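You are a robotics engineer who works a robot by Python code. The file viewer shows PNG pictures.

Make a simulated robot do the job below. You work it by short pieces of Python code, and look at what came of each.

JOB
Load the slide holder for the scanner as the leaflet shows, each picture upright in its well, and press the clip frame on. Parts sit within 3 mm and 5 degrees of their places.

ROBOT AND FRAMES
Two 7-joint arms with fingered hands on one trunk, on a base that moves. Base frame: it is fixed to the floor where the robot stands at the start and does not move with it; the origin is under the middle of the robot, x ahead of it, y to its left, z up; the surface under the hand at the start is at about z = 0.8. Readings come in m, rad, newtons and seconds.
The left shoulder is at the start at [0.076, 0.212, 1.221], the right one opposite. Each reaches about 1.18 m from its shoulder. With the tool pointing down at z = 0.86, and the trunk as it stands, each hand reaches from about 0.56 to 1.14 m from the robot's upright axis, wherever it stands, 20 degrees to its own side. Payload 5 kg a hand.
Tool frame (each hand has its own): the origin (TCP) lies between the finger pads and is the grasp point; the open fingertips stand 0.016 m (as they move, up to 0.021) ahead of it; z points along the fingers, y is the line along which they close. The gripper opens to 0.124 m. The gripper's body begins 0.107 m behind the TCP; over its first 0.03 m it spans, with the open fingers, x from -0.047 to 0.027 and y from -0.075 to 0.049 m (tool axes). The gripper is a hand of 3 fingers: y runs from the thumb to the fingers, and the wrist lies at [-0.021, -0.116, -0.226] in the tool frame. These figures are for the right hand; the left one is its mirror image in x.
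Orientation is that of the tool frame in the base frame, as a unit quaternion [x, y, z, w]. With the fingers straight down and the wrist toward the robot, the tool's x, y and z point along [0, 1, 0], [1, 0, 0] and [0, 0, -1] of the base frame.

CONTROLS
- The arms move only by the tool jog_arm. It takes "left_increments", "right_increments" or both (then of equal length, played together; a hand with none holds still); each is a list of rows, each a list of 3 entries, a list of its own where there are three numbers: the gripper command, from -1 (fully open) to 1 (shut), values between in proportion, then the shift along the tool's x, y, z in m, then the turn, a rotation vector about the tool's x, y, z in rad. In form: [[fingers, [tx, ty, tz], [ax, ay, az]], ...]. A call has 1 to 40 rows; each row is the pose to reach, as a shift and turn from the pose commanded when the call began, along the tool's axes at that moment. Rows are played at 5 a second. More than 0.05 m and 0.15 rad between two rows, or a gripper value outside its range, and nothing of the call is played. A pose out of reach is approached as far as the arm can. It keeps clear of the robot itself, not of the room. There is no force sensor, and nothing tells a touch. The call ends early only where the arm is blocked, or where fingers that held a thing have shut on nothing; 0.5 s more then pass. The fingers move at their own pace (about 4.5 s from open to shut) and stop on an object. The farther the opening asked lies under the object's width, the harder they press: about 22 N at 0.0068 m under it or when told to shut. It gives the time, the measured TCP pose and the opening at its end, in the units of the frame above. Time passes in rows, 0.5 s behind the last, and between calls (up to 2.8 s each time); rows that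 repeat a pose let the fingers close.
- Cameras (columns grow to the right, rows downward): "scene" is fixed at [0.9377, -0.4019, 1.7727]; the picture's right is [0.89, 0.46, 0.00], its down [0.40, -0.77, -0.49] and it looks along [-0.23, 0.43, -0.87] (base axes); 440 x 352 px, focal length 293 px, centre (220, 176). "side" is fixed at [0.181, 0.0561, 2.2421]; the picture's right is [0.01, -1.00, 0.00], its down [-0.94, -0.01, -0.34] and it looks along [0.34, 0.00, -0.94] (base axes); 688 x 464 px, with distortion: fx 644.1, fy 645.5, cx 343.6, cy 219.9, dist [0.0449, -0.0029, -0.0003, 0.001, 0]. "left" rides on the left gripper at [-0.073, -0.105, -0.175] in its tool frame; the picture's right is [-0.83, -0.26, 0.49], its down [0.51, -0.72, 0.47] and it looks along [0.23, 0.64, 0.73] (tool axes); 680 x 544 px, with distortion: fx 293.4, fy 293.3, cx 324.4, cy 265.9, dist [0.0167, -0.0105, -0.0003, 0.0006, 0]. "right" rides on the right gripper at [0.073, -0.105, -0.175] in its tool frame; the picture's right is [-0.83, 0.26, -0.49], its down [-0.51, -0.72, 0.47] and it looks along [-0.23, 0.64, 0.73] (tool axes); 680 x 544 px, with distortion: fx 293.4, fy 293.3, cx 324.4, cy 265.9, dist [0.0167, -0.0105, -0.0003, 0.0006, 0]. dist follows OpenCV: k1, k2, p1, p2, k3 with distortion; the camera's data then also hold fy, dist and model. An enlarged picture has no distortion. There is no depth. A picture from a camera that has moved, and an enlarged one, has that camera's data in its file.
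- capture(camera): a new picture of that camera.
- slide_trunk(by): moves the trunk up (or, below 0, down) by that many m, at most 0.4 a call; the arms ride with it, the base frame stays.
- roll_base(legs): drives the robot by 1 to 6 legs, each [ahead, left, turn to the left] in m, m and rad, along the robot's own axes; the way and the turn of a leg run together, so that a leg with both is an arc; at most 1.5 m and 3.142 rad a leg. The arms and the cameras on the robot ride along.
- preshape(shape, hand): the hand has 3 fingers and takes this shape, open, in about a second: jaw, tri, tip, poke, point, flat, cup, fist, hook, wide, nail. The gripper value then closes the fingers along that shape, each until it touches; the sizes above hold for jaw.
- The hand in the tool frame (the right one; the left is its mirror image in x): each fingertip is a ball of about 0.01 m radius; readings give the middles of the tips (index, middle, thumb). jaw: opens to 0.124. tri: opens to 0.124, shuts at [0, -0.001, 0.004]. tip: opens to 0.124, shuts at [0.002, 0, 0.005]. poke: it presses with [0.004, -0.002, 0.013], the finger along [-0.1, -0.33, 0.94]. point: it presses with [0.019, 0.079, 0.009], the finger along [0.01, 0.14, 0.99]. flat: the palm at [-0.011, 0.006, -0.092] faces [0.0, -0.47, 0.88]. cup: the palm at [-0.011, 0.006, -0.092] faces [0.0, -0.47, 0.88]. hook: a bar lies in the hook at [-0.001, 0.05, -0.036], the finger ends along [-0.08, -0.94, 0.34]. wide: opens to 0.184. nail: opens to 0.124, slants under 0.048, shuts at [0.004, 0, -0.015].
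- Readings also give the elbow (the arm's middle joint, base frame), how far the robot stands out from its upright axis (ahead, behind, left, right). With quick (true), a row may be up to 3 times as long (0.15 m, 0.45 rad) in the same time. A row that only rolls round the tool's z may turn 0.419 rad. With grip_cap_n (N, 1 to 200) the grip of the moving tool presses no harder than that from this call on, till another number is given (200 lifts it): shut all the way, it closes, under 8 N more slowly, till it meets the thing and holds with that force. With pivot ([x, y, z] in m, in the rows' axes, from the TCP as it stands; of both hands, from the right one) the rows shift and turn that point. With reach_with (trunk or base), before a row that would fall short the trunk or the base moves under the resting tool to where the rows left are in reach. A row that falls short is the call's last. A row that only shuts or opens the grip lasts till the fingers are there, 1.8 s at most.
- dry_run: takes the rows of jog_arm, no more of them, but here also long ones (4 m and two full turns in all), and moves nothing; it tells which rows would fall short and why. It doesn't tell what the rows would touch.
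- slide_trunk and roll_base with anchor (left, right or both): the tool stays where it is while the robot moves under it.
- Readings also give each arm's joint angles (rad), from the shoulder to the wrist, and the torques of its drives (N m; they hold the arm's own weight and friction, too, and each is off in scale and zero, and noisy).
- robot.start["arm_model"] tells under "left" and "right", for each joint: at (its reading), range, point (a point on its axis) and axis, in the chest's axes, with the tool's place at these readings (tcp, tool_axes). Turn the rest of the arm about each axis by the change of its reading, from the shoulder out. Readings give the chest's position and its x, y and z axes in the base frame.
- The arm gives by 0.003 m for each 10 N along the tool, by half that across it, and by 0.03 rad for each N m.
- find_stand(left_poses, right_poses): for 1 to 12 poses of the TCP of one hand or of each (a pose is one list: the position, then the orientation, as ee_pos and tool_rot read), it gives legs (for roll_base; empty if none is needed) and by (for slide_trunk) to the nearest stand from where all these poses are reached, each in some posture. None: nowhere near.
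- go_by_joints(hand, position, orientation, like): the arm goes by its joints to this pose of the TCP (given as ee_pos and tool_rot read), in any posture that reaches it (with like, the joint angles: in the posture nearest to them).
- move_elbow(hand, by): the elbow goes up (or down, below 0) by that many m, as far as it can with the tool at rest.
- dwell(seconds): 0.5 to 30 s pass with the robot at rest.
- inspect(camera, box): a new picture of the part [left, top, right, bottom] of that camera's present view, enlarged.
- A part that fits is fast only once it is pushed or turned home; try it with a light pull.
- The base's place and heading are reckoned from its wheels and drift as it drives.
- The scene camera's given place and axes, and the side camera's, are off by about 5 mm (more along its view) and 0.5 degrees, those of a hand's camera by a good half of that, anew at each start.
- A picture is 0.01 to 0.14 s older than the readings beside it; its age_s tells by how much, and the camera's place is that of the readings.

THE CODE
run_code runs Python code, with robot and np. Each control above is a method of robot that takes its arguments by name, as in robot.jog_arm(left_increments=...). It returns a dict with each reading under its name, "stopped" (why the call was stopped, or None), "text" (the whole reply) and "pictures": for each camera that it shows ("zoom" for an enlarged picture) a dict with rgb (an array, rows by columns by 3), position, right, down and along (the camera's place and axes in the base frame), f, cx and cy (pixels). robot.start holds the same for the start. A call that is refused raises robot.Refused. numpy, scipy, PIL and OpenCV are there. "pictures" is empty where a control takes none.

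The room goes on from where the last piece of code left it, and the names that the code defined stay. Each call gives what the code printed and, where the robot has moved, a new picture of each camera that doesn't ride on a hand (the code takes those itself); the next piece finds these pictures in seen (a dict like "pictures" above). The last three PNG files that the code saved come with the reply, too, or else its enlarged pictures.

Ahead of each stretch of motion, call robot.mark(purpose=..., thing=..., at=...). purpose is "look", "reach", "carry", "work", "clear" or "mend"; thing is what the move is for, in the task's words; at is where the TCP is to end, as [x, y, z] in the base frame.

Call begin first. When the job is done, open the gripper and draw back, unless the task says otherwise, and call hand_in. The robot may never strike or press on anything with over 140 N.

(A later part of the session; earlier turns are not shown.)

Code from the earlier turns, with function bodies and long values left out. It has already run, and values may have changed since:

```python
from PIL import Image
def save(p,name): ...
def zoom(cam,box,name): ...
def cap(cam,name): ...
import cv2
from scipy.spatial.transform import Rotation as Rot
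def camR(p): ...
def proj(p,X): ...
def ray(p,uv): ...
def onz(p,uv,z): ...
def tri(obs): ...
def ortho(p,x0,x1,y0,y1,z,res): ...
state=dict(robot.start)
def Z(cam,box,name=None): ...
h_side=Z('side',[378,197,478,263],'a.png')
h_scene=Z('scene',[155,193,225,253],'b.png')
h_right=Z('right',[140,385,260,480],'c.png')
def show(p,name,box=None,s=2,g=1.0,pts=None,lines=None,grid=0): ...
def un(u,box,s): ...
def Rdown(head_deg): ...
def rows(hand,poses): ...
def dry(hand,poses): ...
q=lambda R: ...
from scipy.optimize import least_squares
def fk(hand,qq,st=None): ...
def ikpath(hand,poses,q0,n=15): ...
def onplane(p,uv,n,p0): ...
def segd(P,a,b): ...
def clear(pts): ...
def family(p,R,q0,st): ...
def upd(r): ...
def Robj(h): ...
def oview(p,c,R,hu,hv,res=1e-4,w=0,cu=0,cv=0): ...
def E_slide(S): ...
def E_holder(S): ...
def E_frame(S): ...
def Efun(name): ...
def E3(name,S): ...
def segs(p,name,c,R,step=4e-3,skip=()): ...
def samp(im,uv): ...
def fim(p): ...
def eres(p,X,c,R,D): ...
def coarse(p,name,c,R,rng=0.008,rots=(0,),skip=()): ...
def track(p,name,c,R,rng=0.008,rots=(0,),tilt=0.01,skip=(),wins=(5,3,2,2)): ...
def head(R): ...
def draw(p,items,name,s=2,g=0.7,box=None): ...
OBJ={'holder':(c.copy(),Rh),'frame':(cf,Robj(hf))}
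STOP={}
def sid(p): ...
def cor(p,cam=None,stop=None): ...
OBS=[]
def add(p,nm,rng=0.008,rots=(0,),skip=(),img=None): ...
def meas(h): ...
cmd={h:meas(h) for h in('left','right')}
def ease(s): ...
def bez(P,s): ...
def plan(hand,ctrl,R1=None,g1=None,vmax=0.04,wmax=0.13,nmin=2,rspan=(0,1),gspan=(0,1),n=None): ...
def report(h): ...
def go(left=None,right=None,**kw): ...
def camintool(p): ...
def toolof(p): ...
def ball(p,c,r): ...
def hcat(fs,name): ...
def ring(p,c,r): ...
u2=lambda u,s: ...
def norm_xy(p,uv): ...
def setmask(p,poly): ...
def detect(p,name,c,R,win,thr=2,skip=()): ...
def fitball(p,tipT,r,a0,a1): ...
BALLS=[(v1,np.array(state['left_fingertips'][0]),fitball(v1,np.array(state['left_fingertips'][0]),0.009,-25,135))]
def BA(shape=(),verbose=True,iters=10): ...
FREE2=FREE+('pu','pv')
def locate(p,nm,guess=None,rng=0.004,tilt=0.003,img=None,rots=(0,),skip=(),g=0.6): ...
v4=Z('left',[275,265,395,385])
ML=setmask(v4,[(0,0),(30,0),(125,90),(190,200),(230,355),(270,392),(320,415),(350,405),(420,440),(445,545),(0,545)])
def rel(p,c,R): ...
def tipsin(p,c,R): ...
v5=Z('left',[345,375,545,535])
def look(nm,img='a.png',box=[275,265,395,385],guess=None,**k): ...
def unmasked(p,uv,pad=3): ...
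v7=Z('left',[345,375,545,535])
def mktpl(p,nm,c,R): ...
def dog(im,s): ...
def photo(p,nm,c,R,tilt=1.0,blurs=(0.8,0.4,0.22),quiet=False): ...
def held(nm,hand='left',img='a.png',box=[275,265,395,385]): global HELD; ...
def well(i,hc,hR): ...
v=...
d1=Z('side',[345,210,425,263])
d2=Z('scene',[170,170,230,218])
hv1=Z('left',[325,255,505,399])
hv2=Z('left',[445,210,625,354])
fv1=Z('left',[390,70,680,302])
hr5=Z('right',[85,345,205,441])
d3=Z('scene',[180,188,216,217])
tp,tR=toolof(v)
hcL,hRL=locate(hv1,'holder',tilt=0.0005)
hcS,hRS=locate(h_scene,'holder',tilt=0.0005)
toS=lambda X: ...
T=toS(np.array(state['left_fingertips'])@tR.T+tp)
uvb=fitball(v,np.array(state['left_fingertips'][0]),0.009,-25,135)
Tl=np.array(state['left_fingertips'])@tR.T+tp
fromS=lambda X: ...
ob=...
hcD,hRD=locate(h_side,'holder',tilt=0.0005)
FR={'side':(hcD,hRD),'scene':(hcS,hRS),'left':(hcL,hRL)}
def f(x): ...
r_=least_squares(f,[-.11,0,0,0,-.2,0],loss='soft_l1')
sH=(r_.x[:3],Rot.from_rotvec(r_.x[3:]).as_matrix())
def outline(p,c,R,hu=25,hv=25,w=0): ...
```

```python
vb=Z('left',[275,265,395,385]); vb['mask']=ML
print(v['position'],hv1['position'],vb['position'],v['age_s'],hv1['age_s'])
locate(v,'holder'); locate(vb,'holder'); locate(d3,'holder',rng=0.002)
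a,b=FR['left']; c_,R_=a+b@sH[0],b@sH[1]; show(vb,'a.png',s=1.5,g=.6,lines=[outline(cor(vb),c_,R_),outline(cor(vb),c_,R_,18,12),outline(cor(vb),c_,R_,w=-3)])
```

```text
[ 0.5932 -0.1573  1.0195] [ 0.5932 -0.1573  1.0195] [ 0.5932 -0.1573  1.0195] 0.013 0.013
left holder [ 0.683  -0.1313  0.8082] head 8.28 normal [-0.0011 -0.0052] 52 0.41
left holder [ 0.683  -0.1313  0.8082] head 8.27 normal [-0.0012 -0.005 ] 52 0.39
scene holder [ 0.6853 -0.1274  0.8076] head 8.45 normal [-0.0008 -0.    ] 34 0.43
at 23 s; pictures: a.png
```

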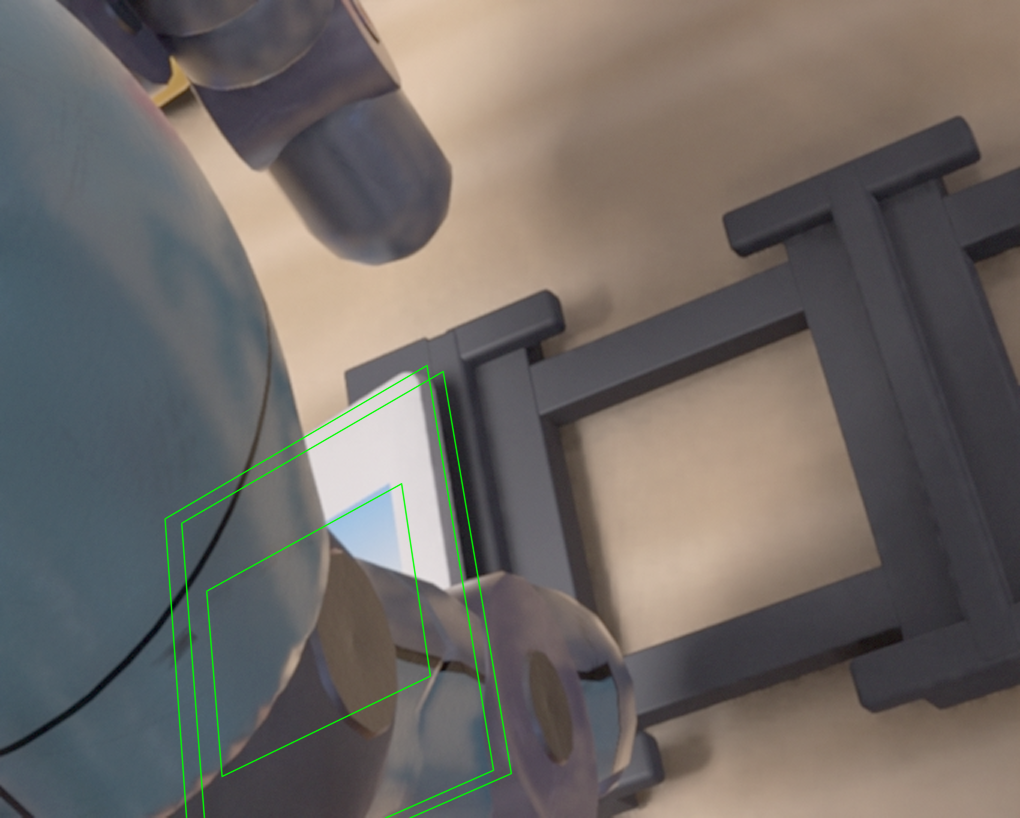

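```python
def cmpz(cam,cx,cy,ws,asp,X):
    ref=None
    for w in ws:
        p=Z(cam,[cx-w/2,cy-w*asp/2,cx+w/2,cy+w*asp/2]); o=oview(cor(p),X,np.eye(3),.025,.025,2e-4).astype(np.float32).mean(2)
        if ref is None: ref=o
        M=np.eye(2,3,dtype=np.float32); cv2.findTransformECC(ref,o,M,cv2.MOTION_TRANSLATION,(3,100,1e-6),None,5)
        print(cam,w,p['f'],p['cx'],p['cy'],'shift mm x,y',M[0,2]*.2,-M[1,2]*.2)
cmpz('scene',222,182,[110,90,80,74,70,60,48,36],.8,onz(cor(d2),u2((930,205),2.5),0.81)[0])
cmpz('side',357,244,[180,140,120,116,100,80],2/3,onz(cor(d1),u2((215,580),2),0.805)[0])
Image.new('RGB',(8,8)).save('a.png')
```

```text
scene 110 1173.4 212.0 152.0 shift mm x,y 8.995783e-11 3.36907e-10
scene 90 1434.1 210.2 146.7 shift mm x,y 0.12707858 -0.026080916
scene 80 1613.4 209.0 143.0 shift mm x,y 0.19280843 -0.04531914
scene 74 1744.2 208.1 140.3 shift mm x,y 0.22282325 -0.088799894
scene 70 1843.9 207.4 138.3 shift mm x,y 0.2484955 -0.071594715
scene 60 2151.2 205.3 132.0 shift mm x,y 0.28289828 -0.117696635
scene 48 2689.0 201.7 121.0 shift mm x,y 0.38228628 -0.30525663
scene 36 3585.3 195.6 102.7 shift mm x,y 0.33901414 -0.12194774
side 180 2464.5 293.0 137.3 shift mm x,y 2.3602087e-11 4.412616e-12
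side 140 3168.6 278.1 111.0 shift mm x,y -0.06751805 -0.033575498
side 120 3696.7 267.1 91.2 shift mm x,y -0.2075011 -0.022332938
side 116 3820.9 264.6 86.6 shift mm x,y -0.12545016 -0.062428247
side 100 4436.1 251.8 63.7 shift mm x,y -0.12927438 -0.1038745
side 80 5539.3 228.8 22.4 shift mm x,y -0.18714286 -0.15521412
at 23 s; pictures: a.png
```

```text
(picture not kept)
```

```python
def fixpx(p):
    if isinstance(p,dict) and 'rgb' in p and 'cam' in p and not p.get('fx5'): p['cx']-=.5; p['cy']-=.5; p['fx5']=True
for k_,o_ in list(globals().items()):
    if isinstance(o_,list):
        for e_ in o_: fixpx(e_)
    else: fixpx(o_)
for o_ in OBS: fixpx(o_[0])
_Z=Z
def Z(cam,box,name=None):
    p=_Z(cam,box,name); fixpx(p); return p
BA(FREE2)
hcL,hRL=locate(hv1,'holder',tilt=0.0005); hcS,hRS=locate(h_scene,'holder',tilt=0.0005); hcD,hRD=locate(h_side,'holder',tilt=0.0005)
FR={'side':(hcD,hRD),'scene':(hcS,hRS),'left':(hcL,hRL)}
draw(cor(d3),[('holder',hcS,hRS,None)],'a.png',s=2.5,g=.6); draw(cor(d1),[('holder',hcD,hRD,None)],'b.png',s=2,g=.6); draw(cor(vb),[('holder',hcL,hRL,None)],'c.png',s=2,g=.6)
z=Z('right',[0,320,80,384])
```

```text
cost 296.3 step 0.004
side [-1.3  4.7  4.3  4.9 -1.7  1.3] +- [1.4 1.9 0.8 1.2 0.9 1.1]
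scene [-1.  -1.1  3.5  3.5  5.1 -0.2] +- [1.9 1.5 0.8 1.3 1.5 1.4]
left [ 1.   2.1 -0.9  0.9 -0.2 -3.4] +- [0.3 0.3 0.8 1.1 0.9 1. ]
right [-3.7  3.2 -2.7  5.8 -2.9  3.4] +- [0.8 0.9 0.9 1.6 1.2 1.3]
boat [ 0.6784  0.5308  0.8143 87.5799] +- [0.3 0.4 0.6]
frame [ 0.7854 -0.2241  0.8108  5.581 ] +- [0.7 0.5 0.7]
holder [ 0.6837 -0.1301  0.8083  8.1307] +- [0.6 0.4 0.7]
house [ 0.6663  0.379   0.8143 -6.4248] +- [0.3 0.4 0.6]
lh [  0.6547   0.2265   0.8143 -92.4533] +- [0.3 0.4 0.6]
mnt [  0.6733   0.4572   0.8142 -96.4186] +- [0.3 0.4 0.6]
tree [  0.6603   0.3022   0.8143 172.5825] +- [0.3 0.4 0.6]
left [0.6757 0.32   1.0345] [-0.4  0.   0.2  0.4  0.2  0.3]
left [ 0.6763 -0.0589  0.8448] [ 1.   1.1 -0.1 -0.1 -0.2  0.9]
left [0.6763 0.4921 1.035 ] [-0.8 -1.5  0.  -0.4 -0.   0.2]
left [0.6778 0.5323 0.8261] [ 0.4 -0.6  1.1  0.1 -0.1 -0.8]
left [0.6799 0.5312 0.8214] [ 0.3  0.8  0.3 -0.1 -0.   0.1]
left [0.6914 0.531  0.8556] [ 0.  -0.5 -1.2 -0.3  0.1 -0.1]
right [ 0.7316 -0.099   1.1187] [ 0.7 -1.3  0.6 -0.2  0.3  0.1]
right [ 0.7326 -0.2691  1.1194] [ 0.1  0.6 -0.4  0.4 -0.3  0. ]
{'s': 24.85, 'hwu': 17.95, 'hwv': 15.98, 'hb': 23.01, 'hl': 99.12, 'hw': 30.98, 'hd': 2.64, 'hh': 7.73, 'hg': 12.02, 'hbt': 4.83, 'fu': 21.07, 'fv': 19.13, 'fl': 97.84, 'fw': 26.86, 'pu': 17.96, 'pv': 11.95}
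left holder [ 0.6827 -0.1312  0.8083] head 8.06 normal [-0.0001 -0.0001] 106 0.20
scene holder [ 0.6836 -0.1301  0.8082] head 8.13 normal [ 0. -0.] 168 0.10
side holder [ 0.6837 -0.1302  0.8082] head 8.13 normal [-0.0003 -0.0001] 172 0.16
at 23 s; pictures: a.png, b.png, c.png
```

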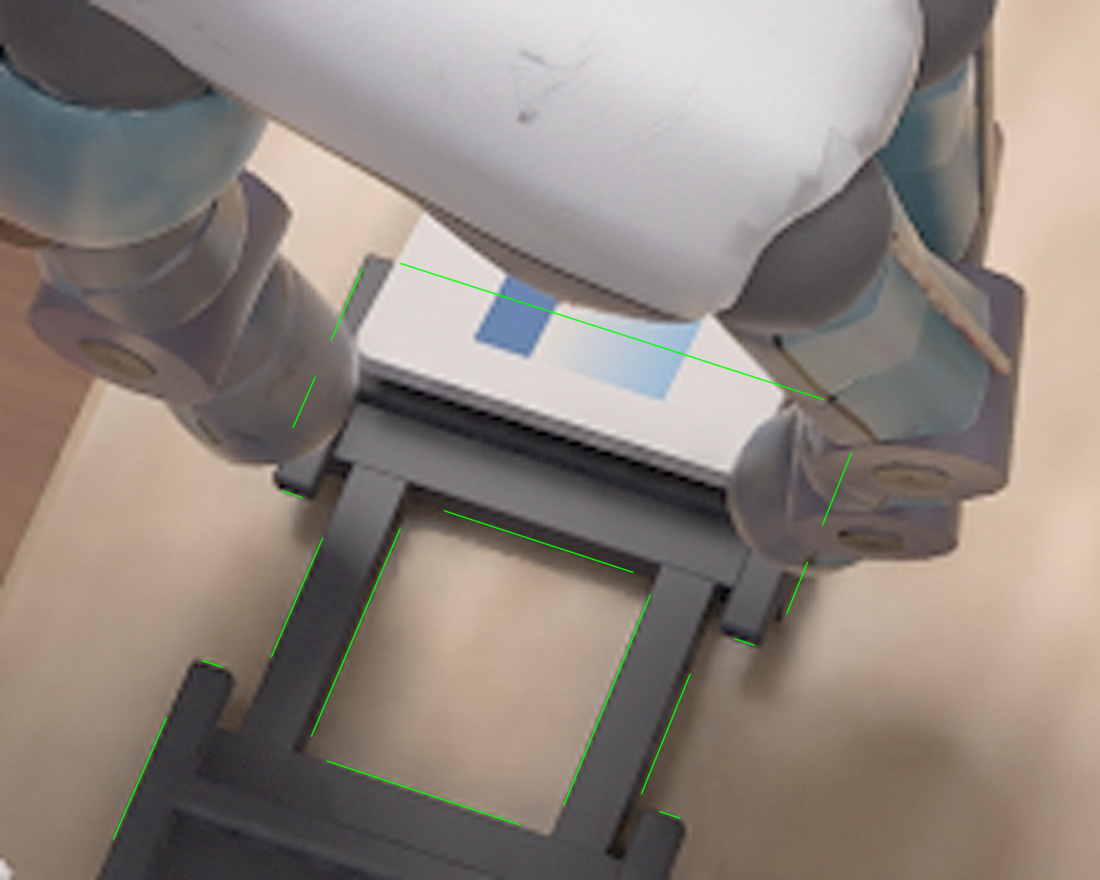

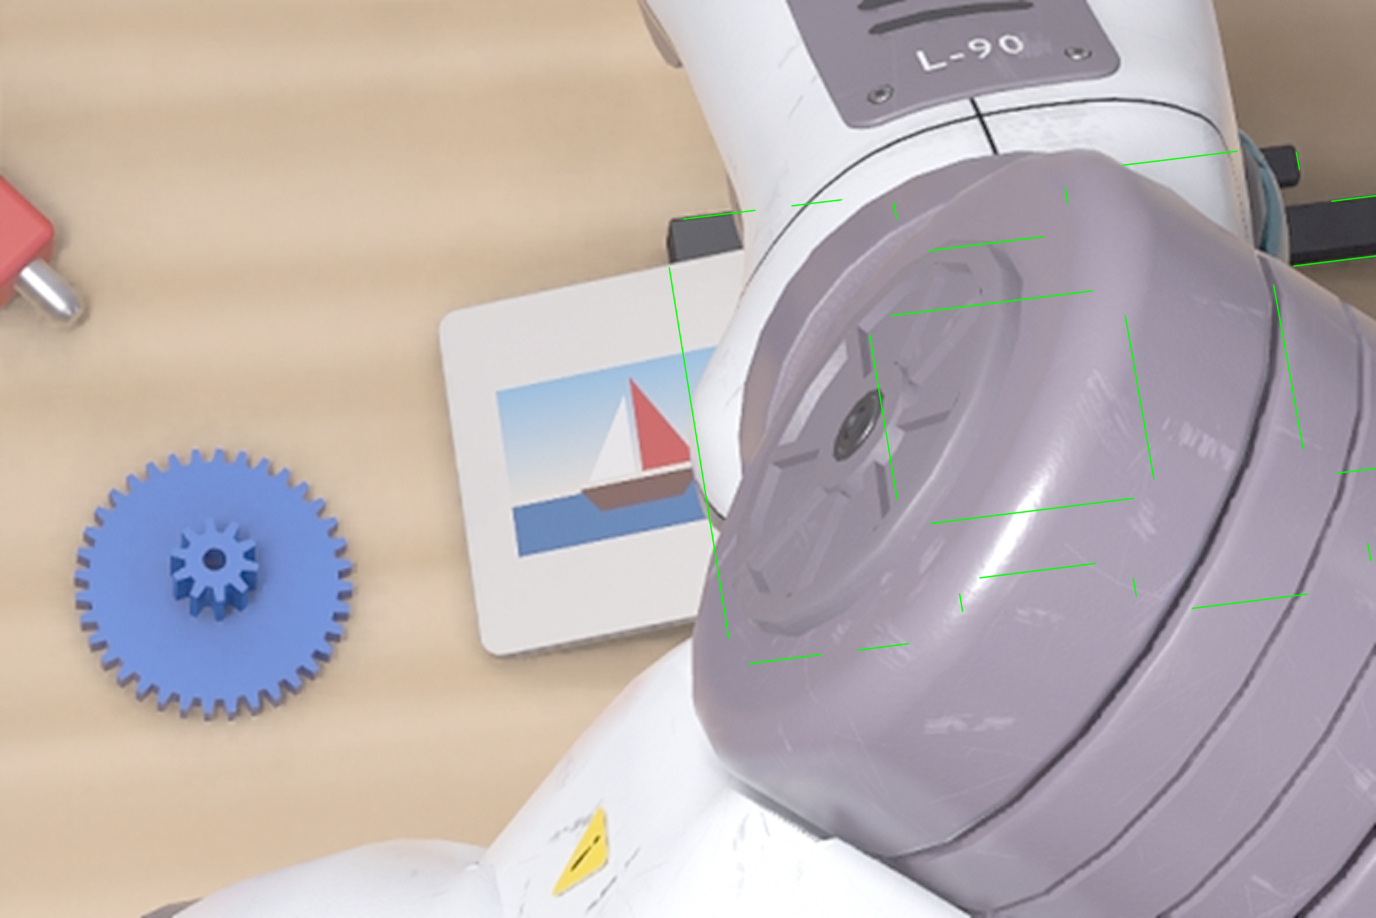

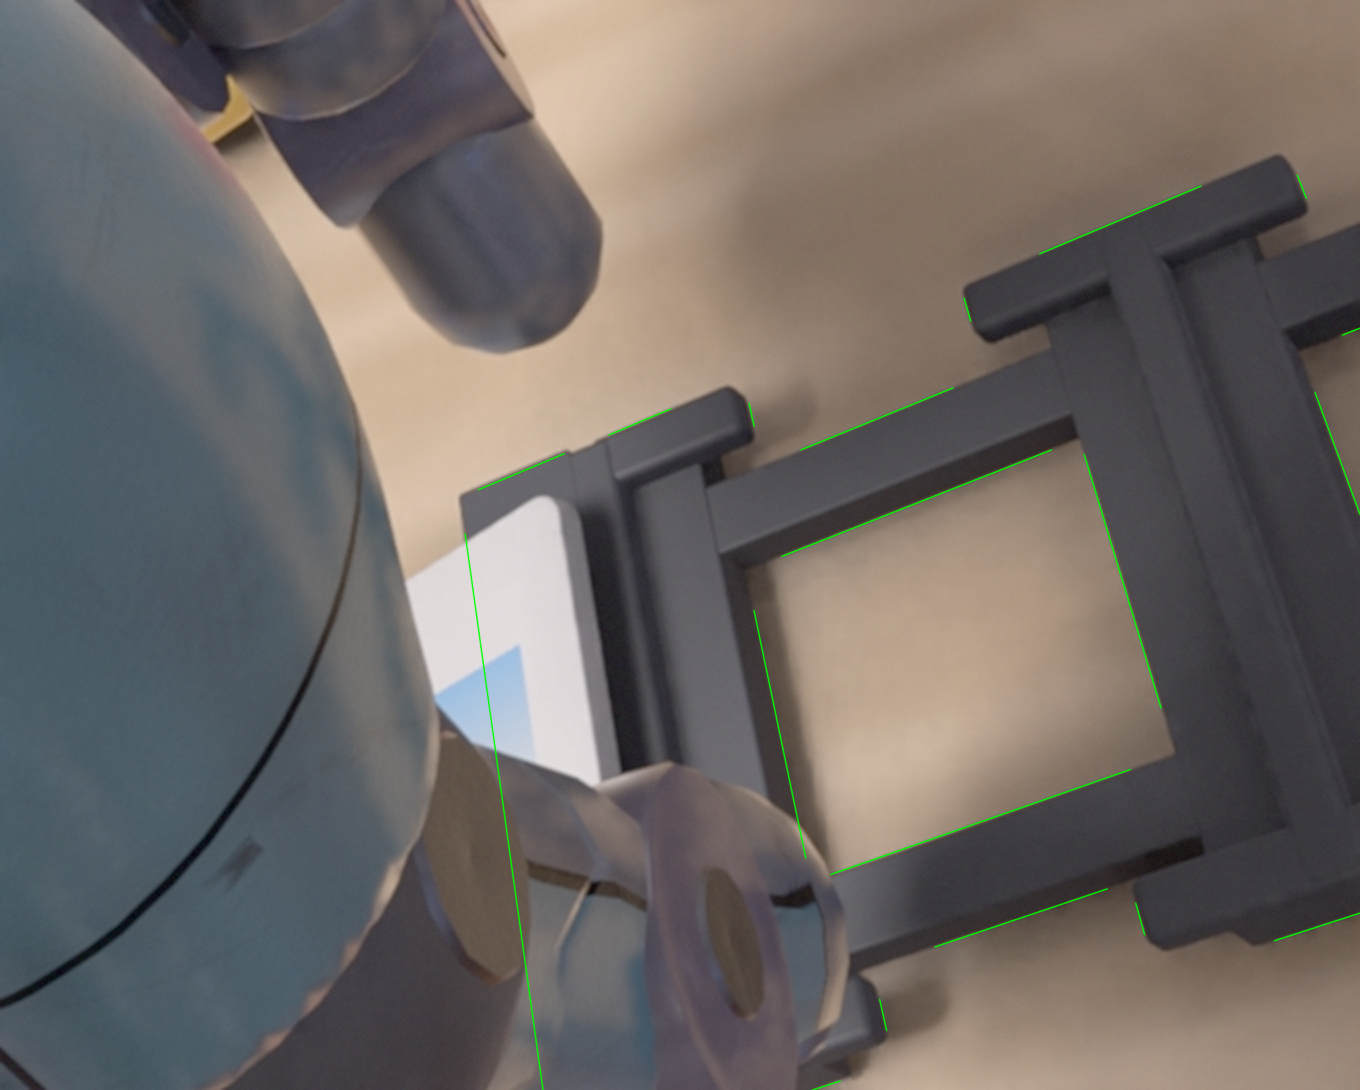

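```python
tp,tR=toolof(vb); st=STOP[sid(hv1)]
cmd['left']=(tp+st[:3],Rot.from_rotvec(st[3:]).as_matrix()@tR)
hc,hR=OBJ['holder']
Rs=hR@Rot.from_rotvec(np.radians([0,-12.9,-0.3])).as_matrix(); sc=hc+hR@np.array([-0.1096,-0.0015,0.0006])
S2T=np.array([[-1,0,0],[0,1,0],[0,0,-1.]])
Rt=Rs@S2T
mid=hc+hR@np.array([-0.1092,-0.0015,0.0022+0.010])
tgt=mid-Rt@np.array([-0.0004,-0.0005,0.0042])
robot.mark(purpose='mend',thing='sailboat slide',at=list(map(float,tgt-[0,0,0.01])))
p0=cmd['left'][0]
ps=plan('left',[np.r_[tgt[:2],p0[2]+0.003],tgt+[0,0,0.012],tgt],Rt,0.05,n=8,gspan=(0,0.4),rspan=(0,0.8))
d=dry('left',ps)
if 'every row is in reach' in d['text']:
    r=go(left=ps)
    v=Z('left',[275,265,395,385]); v['mask']=ML
    hv=Z('left',[330,220,560,404]); hv['mask']=ML
    hcL,hRL=locate(hv,'holder',tilt=0.002,img='b.png'); tipsin(hv,hcL,hRL)
    c_,R_=photo(v,'boat',hcL+hRL@hR.T@(sc-hc),hRL@hR.T@Rs); tipsin(v,c_,R_); print('slide in holder',1000*(c_-hcL)@hRL,np.degrees(Rot.from_matrix(hRL.T@R_).as_rotvec()))
    draw(cor(v),[('boat',c_,R_,None)],'a.png',s=1.5)
```

```text
every row is in reach
left fingertips at the last pose, as now bent (base frame): [[0.699, -0.018, 0.82], [0.659, 0.003, 0.877], [0.635, -0.027, 0.822]]
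left t 25.1 pos [ 0.668  -0.0208  0.8241] err mm [ 1.   0.1 -0.4] rot err mrad [ 0.5  1.8 -0.1] w 0.0581 tips [[-0.0004, 0.0391, 0.0049], [0.0122, -0.0044, -0.0573], [-0.0001, -0.0403, 0.0024]] elbow [0.2209, 0.2215, 0.8036] q [0.754, 0.414, -0.298, 2.152, 0.319, -1.576, 0.71] tq [26.04, 5.84, 6.45, 10.42, -0.64, 1.09, 0.28] chest [0.0592, -0.1716, 1.2311]
left holder [ 0.6828 -0.1319  0.8079] head 8.16 normal [ 0.004  -0.0023] 120 0.60
  tcp in obj mm [-111.36   -1.45   16.09] tips [[-109.7, 37.6, 11.4], [-136.2, -5.8, 69.2], [-110.9, -41.8, 13.8]] yaw diff -0.28
photo left boat [ 0.6662 -0.0243  0.8089] head 7.38 normal [-0.0399  0.295 ] rms 4.46
  tcp in obj mm [ 2.26 -0.22 15.44] tips [[1.9, 38.9, 10.4], [-5.4, -4.6, 73.5], [2.6, -40.5, 13.1]] yaw diff 0.49
slide in holder [-108.8704   -1.1794    0.6816] [  0.1895 -17.4827  -0.8139]
at 25 s; pictures: scene, side, b.png, a.png
```

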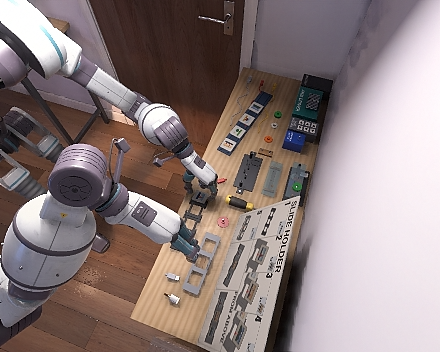

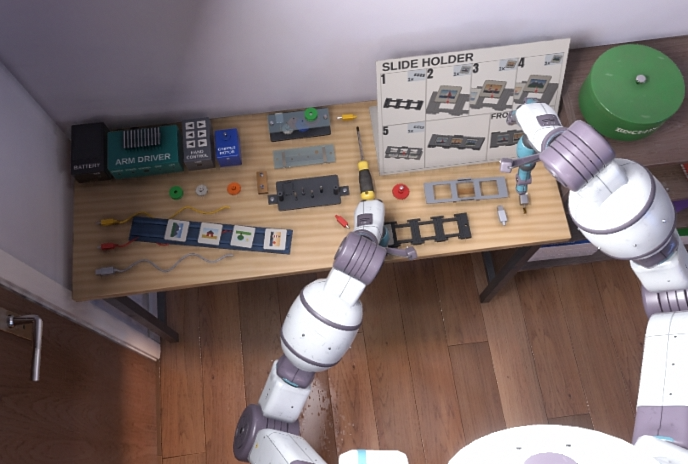

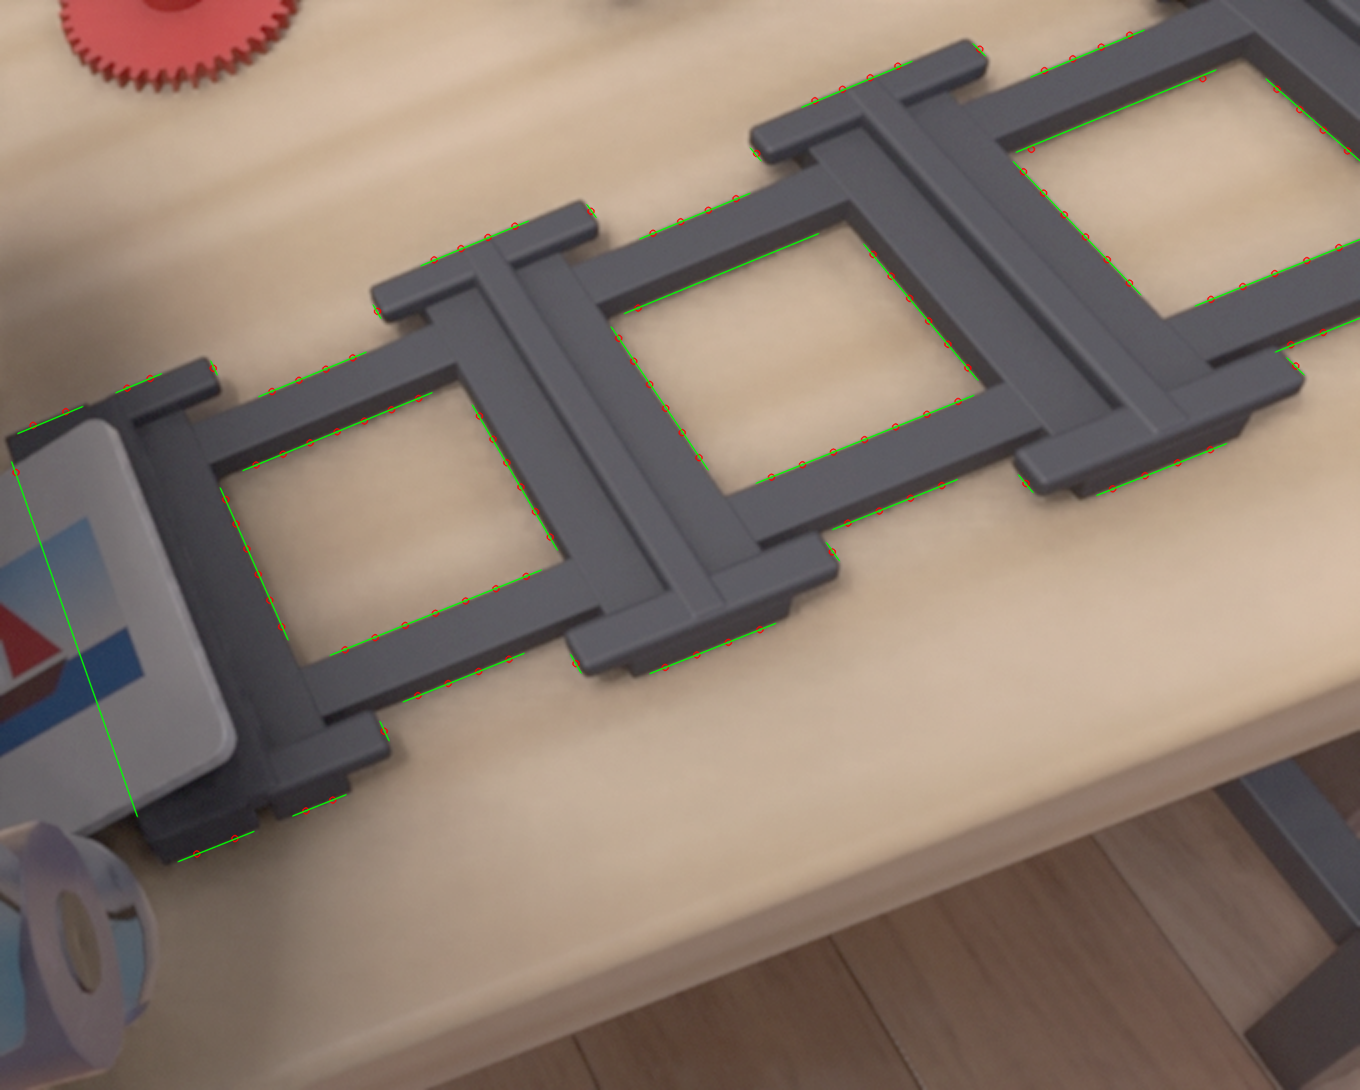

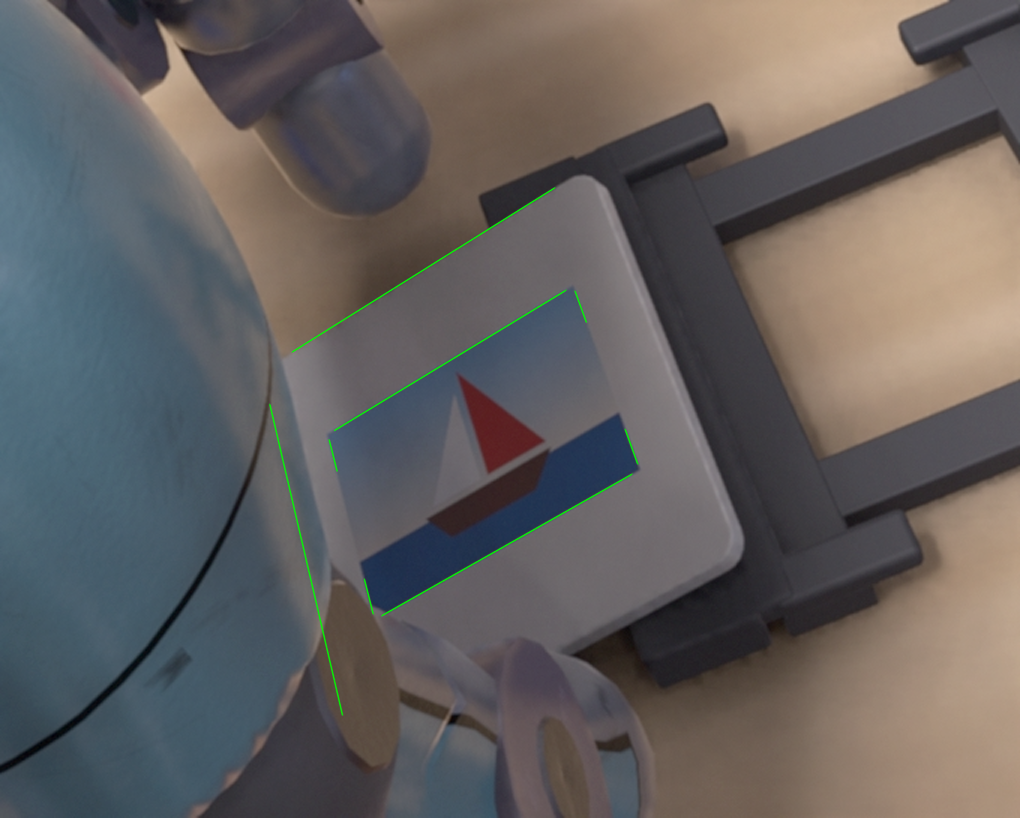

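```python
d4=Z('scene',[165,170,240,230]); show(d4,'a.png',[110,40,330,260],s=5,g=0.6)
d5=Z('left',[330,300,450,396]); show(d5,'b.png',[40,140,440,400],s=3.5,g=0.45)
def tablez(p1,F1,p2,F2,cu,cv,hu=.02,hv_=.008):
    o=[]
    ws=np.arange(-14,-4,.25)
    for w in ws:
        A,B=[oview(cor(p),*F,hu,hv_,2e-4,w*1e-3,cu,cv).astype(np.float32) for p,F in((p1,F1),(p2,F2))]
        A,B=[np.log(x[...,2]+1) for x in(A,B)]
        A,B=[(cv2.GaussianBlur(x,(0,0),2)-cv2.GaussianBlur(x,(0,0),8))[8:-8,8:-8] for x in(A,B)]
        o.append(np.corrcoef(A.ravel(),B.ravel())[0,1])
    return float(ws[np.argmax(o)]),round(float(max(o)),2)
FRr=locate(h_right,'holder',tilt=.001); FL1=locate(hv1,'holder',tilt=.001)
for cu,cv in((-.056,0),(0,0),(-.06,.046),(-.02,.046),(-.06,-.044),(0,-.044)):
    hu=.012 if cv==0 else .02
    print(cu,cv,tablez(h_side,FR['side'],h_scene,FR['scene'],cu,cv,hu),tablez(hv,(hcL,hRL),h_scene,FR['scene'],cu,cv,hu),tablez(hv,(hcL,hRL),h_right,FRr,cu,cv,hu),tablez(hv1,FL1,h_right,FRr,cu,cv,hu))
```

```text
right holder [ 0.6831 -0.1288  0.8075] head 8.13 normal [ 0.     -0.0002] 125 0.16
left holder [ 0.6827 -0.1312  0.8083] head 8.06 normal [-0.0004 -0.0004] 106 0.20
-0.056 0 (-8.75, 0.66) (-8.5, 0.64) (-9.0, 0.89) (-9.0, 0.8)
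0 0 (-9.0, 0.5) (-9.0, 0.49) (-9.0, 0.92) (-9.0, 0.84)
-0.06 0.046 (-9.0, 0.21) (-9.0, 0.19) (-10.0, 0.03) (-11.5, 0.18)
-0.02 0.046 (-9.0, 0.35) (-9.0, 0.37) (-9.0, 0.72) (-9.0, 0.51)
-0.06 -0.044 (-9.25, 0.54) (-9.0, 0.52) (-8.75, 0.73) (-6.25, 0.11)
0 -0.044 (-9.5, 0.28) (-8.75, 0.27) (-14.0, -0.01) (-8.5, -0.03)
at 25 s; pictures: a.png, b.png
```

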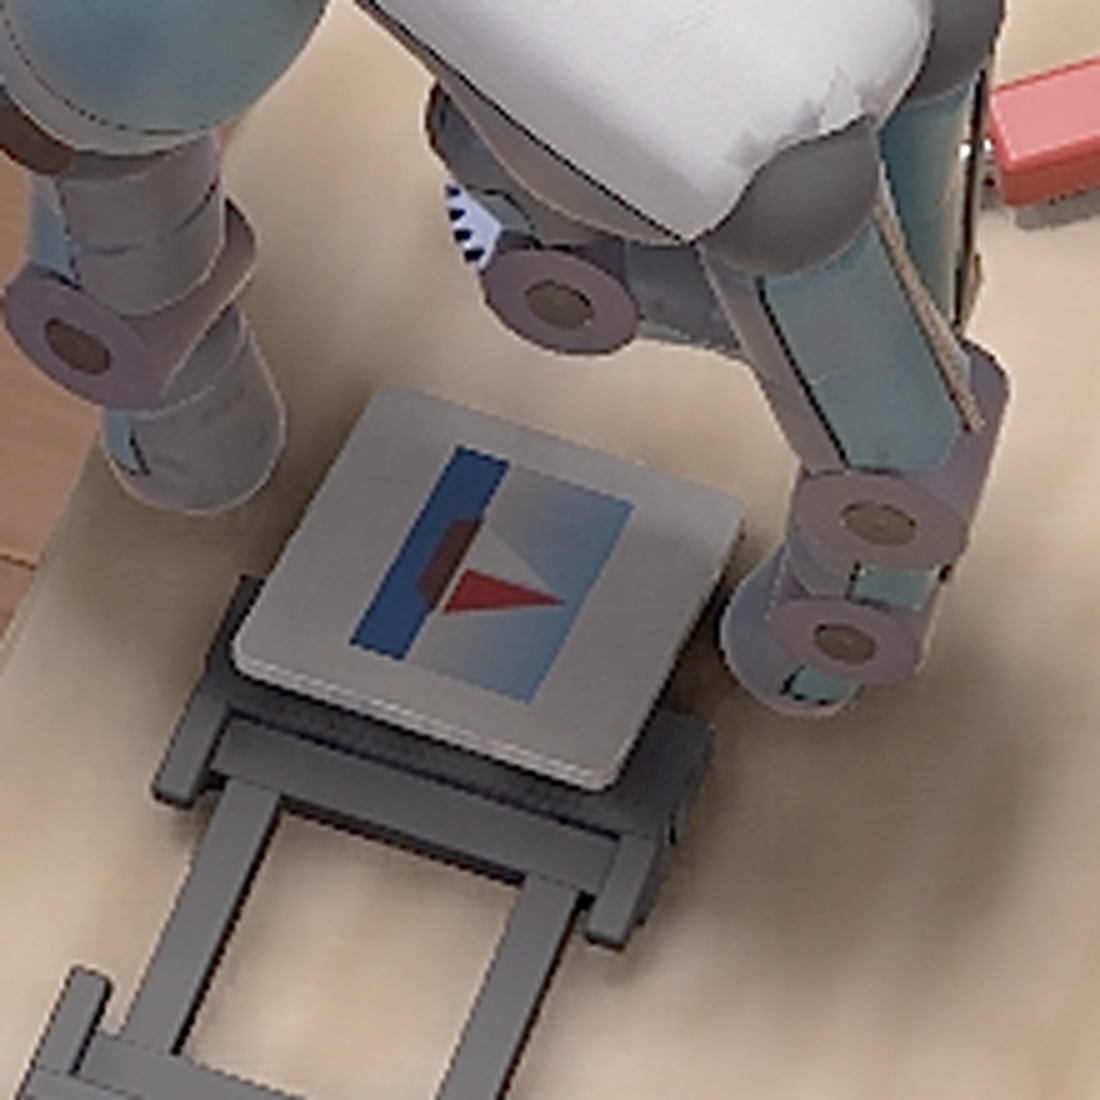

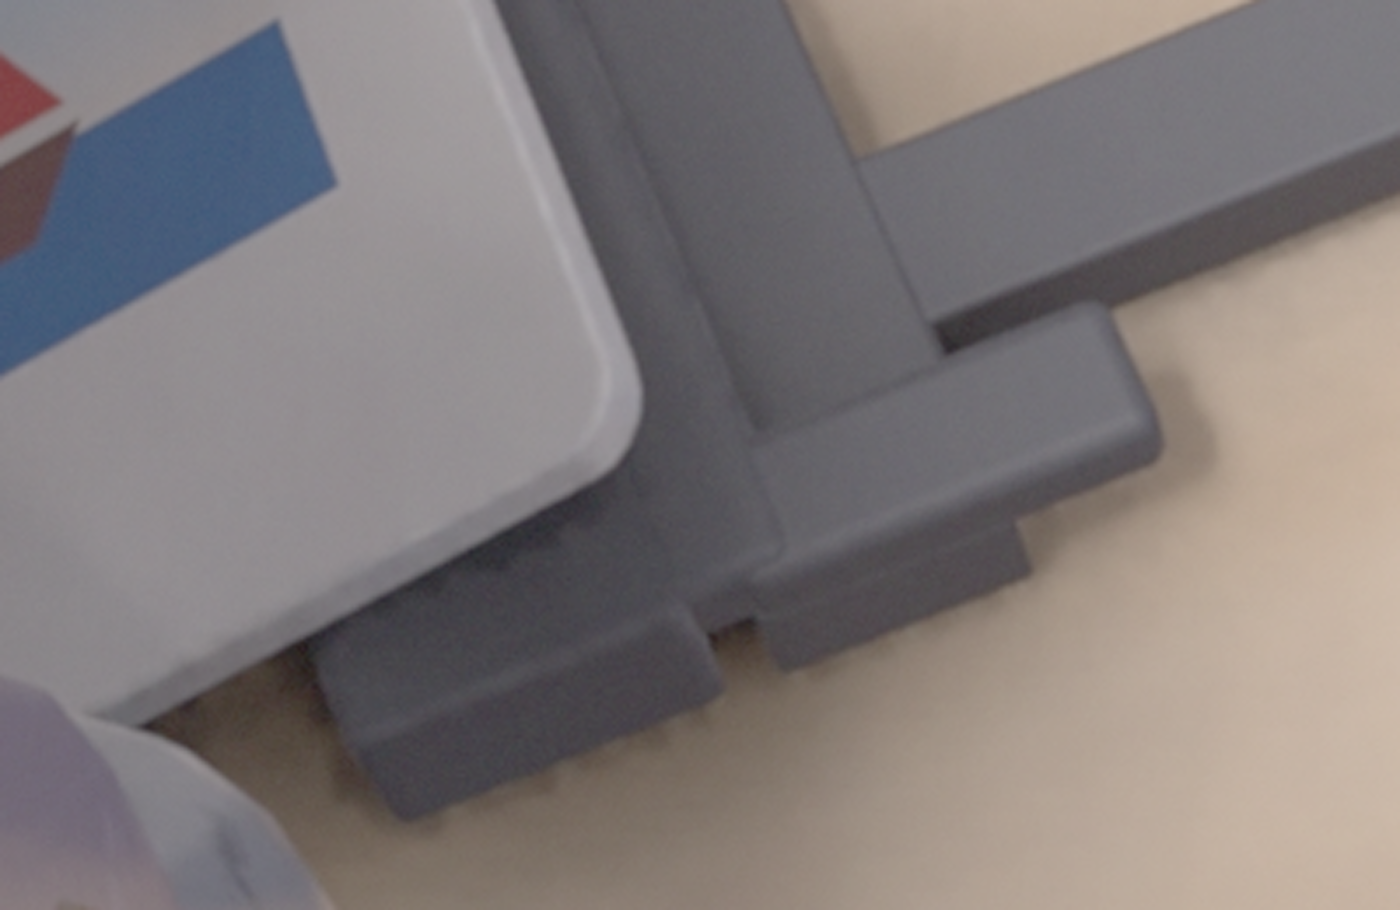

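```python
def tocmd(p,wp,wR):
    tp,tR=toolof(p); p0,R0=cmd[p['cam']]; return p0+(wp-tp),wR@tR.T@R0
hcL,hRL=locate(v,'holder',(hcL,hRL),tilt=0.002,rng=0); tipsin(v,hcL,hRL); print('slide in holder',1000*(c_-hcL)@hRL)
Rt=R_@S2T
mid=c_+hRL@np.array([-0.0001,-0.001,0.0002])      # middle between the two tip centres
wp=mid-Rt@np.array([-0.0004,-0.0004,0.0042])
tgt,Rc=tocmd(v,wp,Rt); print(tgt)
ps=plan('left',[tgt+[0,0,0.004],tgt],Rc,n=5)
r=go(left=ps,grip_cap_n=2.5)
v=Z('left',[275,265,395,385]); v['mask']=ML
hcL,hRL=locate(v,'holder',(hcL,hRL),tilt=0.002,rng=0.003); tipsin(v,hcL,hRL)
c_,R_=photo(v,'boat',c_,R_); tipsin(v,c_,R_); print('slide in holder',1000*(c_-hcL)@hRL,np.degrees(Rot.from_matrix(hRL.T@R_).as_rotvec()))
draw(cor(v),[('boat',c_,R_,None)],'a.png',s=1.5)
d4=Z('scene',[165,170,240,230]); show(d4,'b.png',[110,40,330,260],s=4,g=0.6)
```

```text
left holder [ 0.6825 -0.1319  0.8081] head 8.04 normal [ 0.0044 -0.0032] 33 0.33
  tcp in obj mm [-111.3    -1.41   15.79] tips [[-109.7, 37.7, 11.1], [-136.2, -5.8, 68.8], [-110.8, -41.7, 13.4]] yaw diff -0.17
slide in holder [-108.8023   -1.1301    0.3872]
[ 0.6668 -0.0216  0.8132]
left t 26.6 pos [ 0.6673 -0.0227  0.8159] err mm [ 0.5 -1.1  2.7] rot err mrad [ 0.4  4.5 -3.7] w 0.0582 tips [[-0.0004, 0.0391, 0.0049], [0.0122, -0.0044, -0.0573], [-0.0001, -0.0403, 0.0024]] elbow [0.2036, 0.2231, 0.7997] q [0.712, 0.412, -0.255, 2.142, 0.377, -1.499, 0.702] tq [21.52, 6.72, 5.72, 7.88, -0.31, 0.26, 0.1] chest [0.0586, -0.1715, 1.2312]
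left holder [ 0.6825 -0.132   0.8089] head 8.06 normal [ 0.0053 -0.0046] 28 0.87
  tcp in obj mm [-110.86   -1.16    7.28] tips [[-108.5, 37.9, 2.9], [-139.9, -5.4, 58.2], [-110.5, -41.5, 4.8]] yaw diff -0.69
photo left boat [ 0.6663 -0.0245  0.8095] head 7.44 normal [-0.0402  0.2958] rms 6.51
  tcp in obj mm [ 0.16 -0.1   7.5 ] tips [[0.6, 39.0, 2.5], [-12.0, -4.4, 64.8], [0.2, -40.4, 5.2]] yaw diff -0.08
slide in holder [-108.7326   -1.044     0.0859] [  0.2633 -17.6665  -0.6642]
at 27 s; pictures: scene, side, a.png, b.png
```

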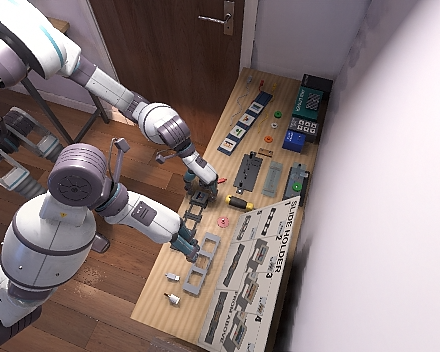

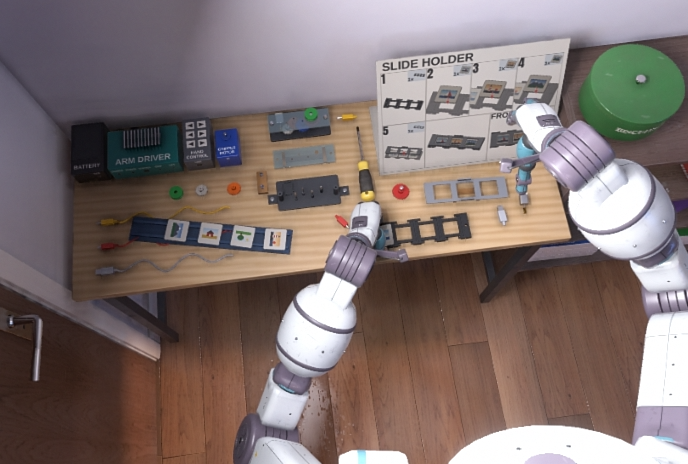

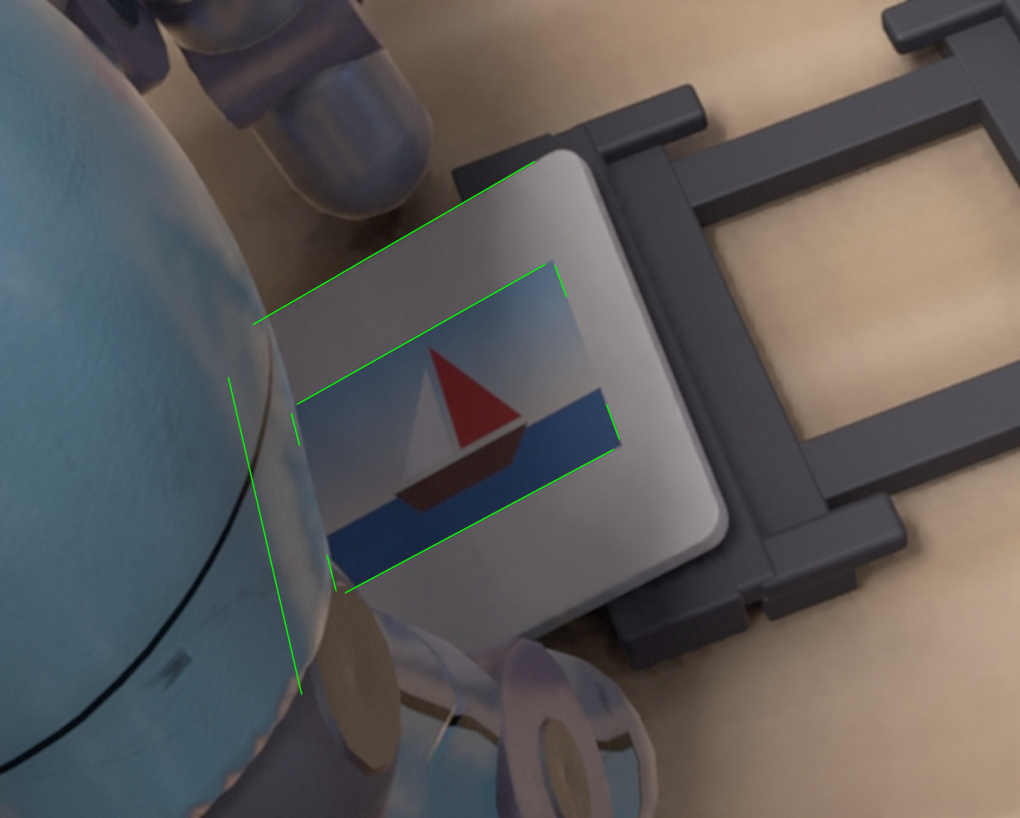

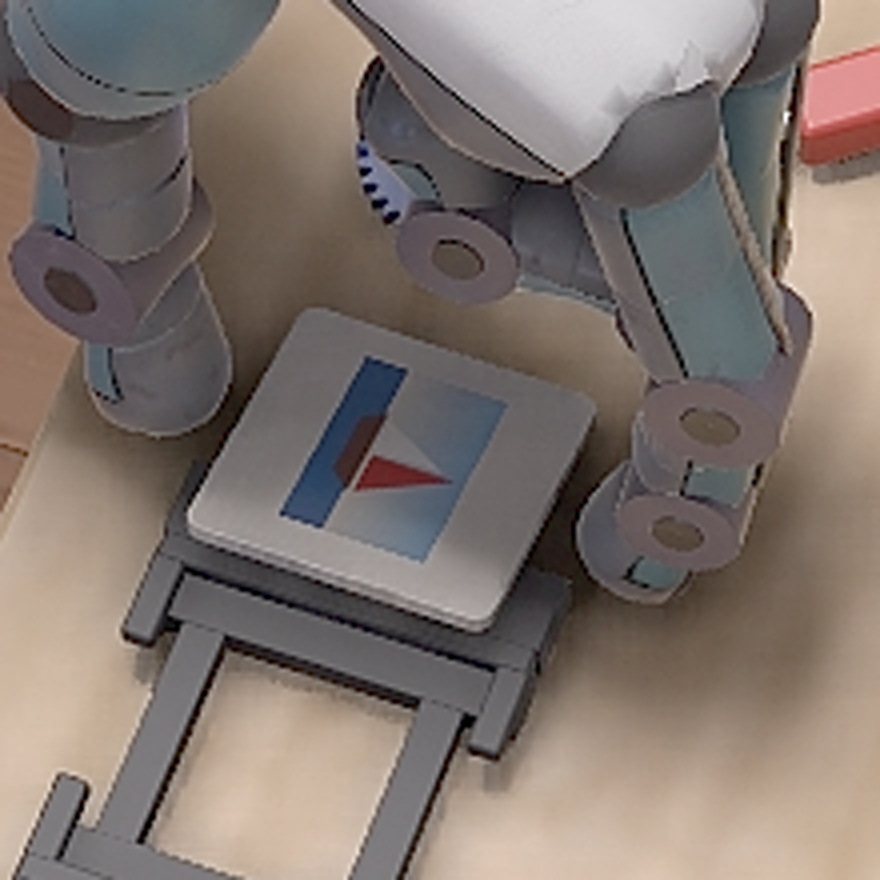

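```python
d6=Z('scene',[178,178,222,213]); cS,RS=photo(d6,'boat',c_+[0.001,0.0015,-0.0005],R_); print('slide in holder (scene)',1000*(cS-hcS)@hRS,np.degrees(Rot.from_matrix(hRS.T@RS).as_rotvec()))
hv=Z('left',[330,200,560,384]); hv['mask']=ML; hcL,hRL=locate(hv,'holder',(hcL,hRL),tilt=0.0005,rng=0.002); tipsin(hv,hcL,hRL); print('slide in holder',1000*(c_-hcL)@hRL)
tp,tR=toolof(v); Tl=np.array([[-0.0004,0.0388,0.0051],[0,0,0],[-0.0003,-0.0402,0.003]])@tR.T+tp; T=toS(Tl)
show(d6,'a.png',s=3,g=0.6,lines=[ball(cor(d6),T[0],.009),ball(cor(d6),T[2],.011)])
z=Z('right',[0,310,110,398]); fim(z); hcR,hRR=locate(hr5,'holder',tilt=.001); TR=(Tl-hcL)@hRL@hRR.T+hcR
show(z,'b.png',s=2,g=0.5,lines=[ball(cor(z),TR[0],.009),ball(cor(z),TR[2],.011)])
```

```text
photo scene boat [ 0.6663 -0.022   0.8075] head 7.22 normal [-0.0328  0.2848] rms 13.89
slide in holder (scene) [-109.5199   -1.9158   -0.6955] [ -0.3255 -16.6601  -0.8809]
left holder [ 0.683  -0.132   0.8086] head 8.33 normal [ 0.0052 -0.0042] 120 0.72
  tcp in obj mm [-110.93   -1.11    7.54] tips [[-108.4, 38.0, 3.2], [-140.0, -5.3, 58.4], [-110.8, -41.4, 5.1]] yaw diff -0.96
slide in holder [-108.8104   -1.0056    0.3497]
right holder [ 0.6834 -0.1309  0.8088] head 8.15 normal [-0.0002  0.0003] 111 0.16
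at 27 s; pictures: a.png, b.png
```

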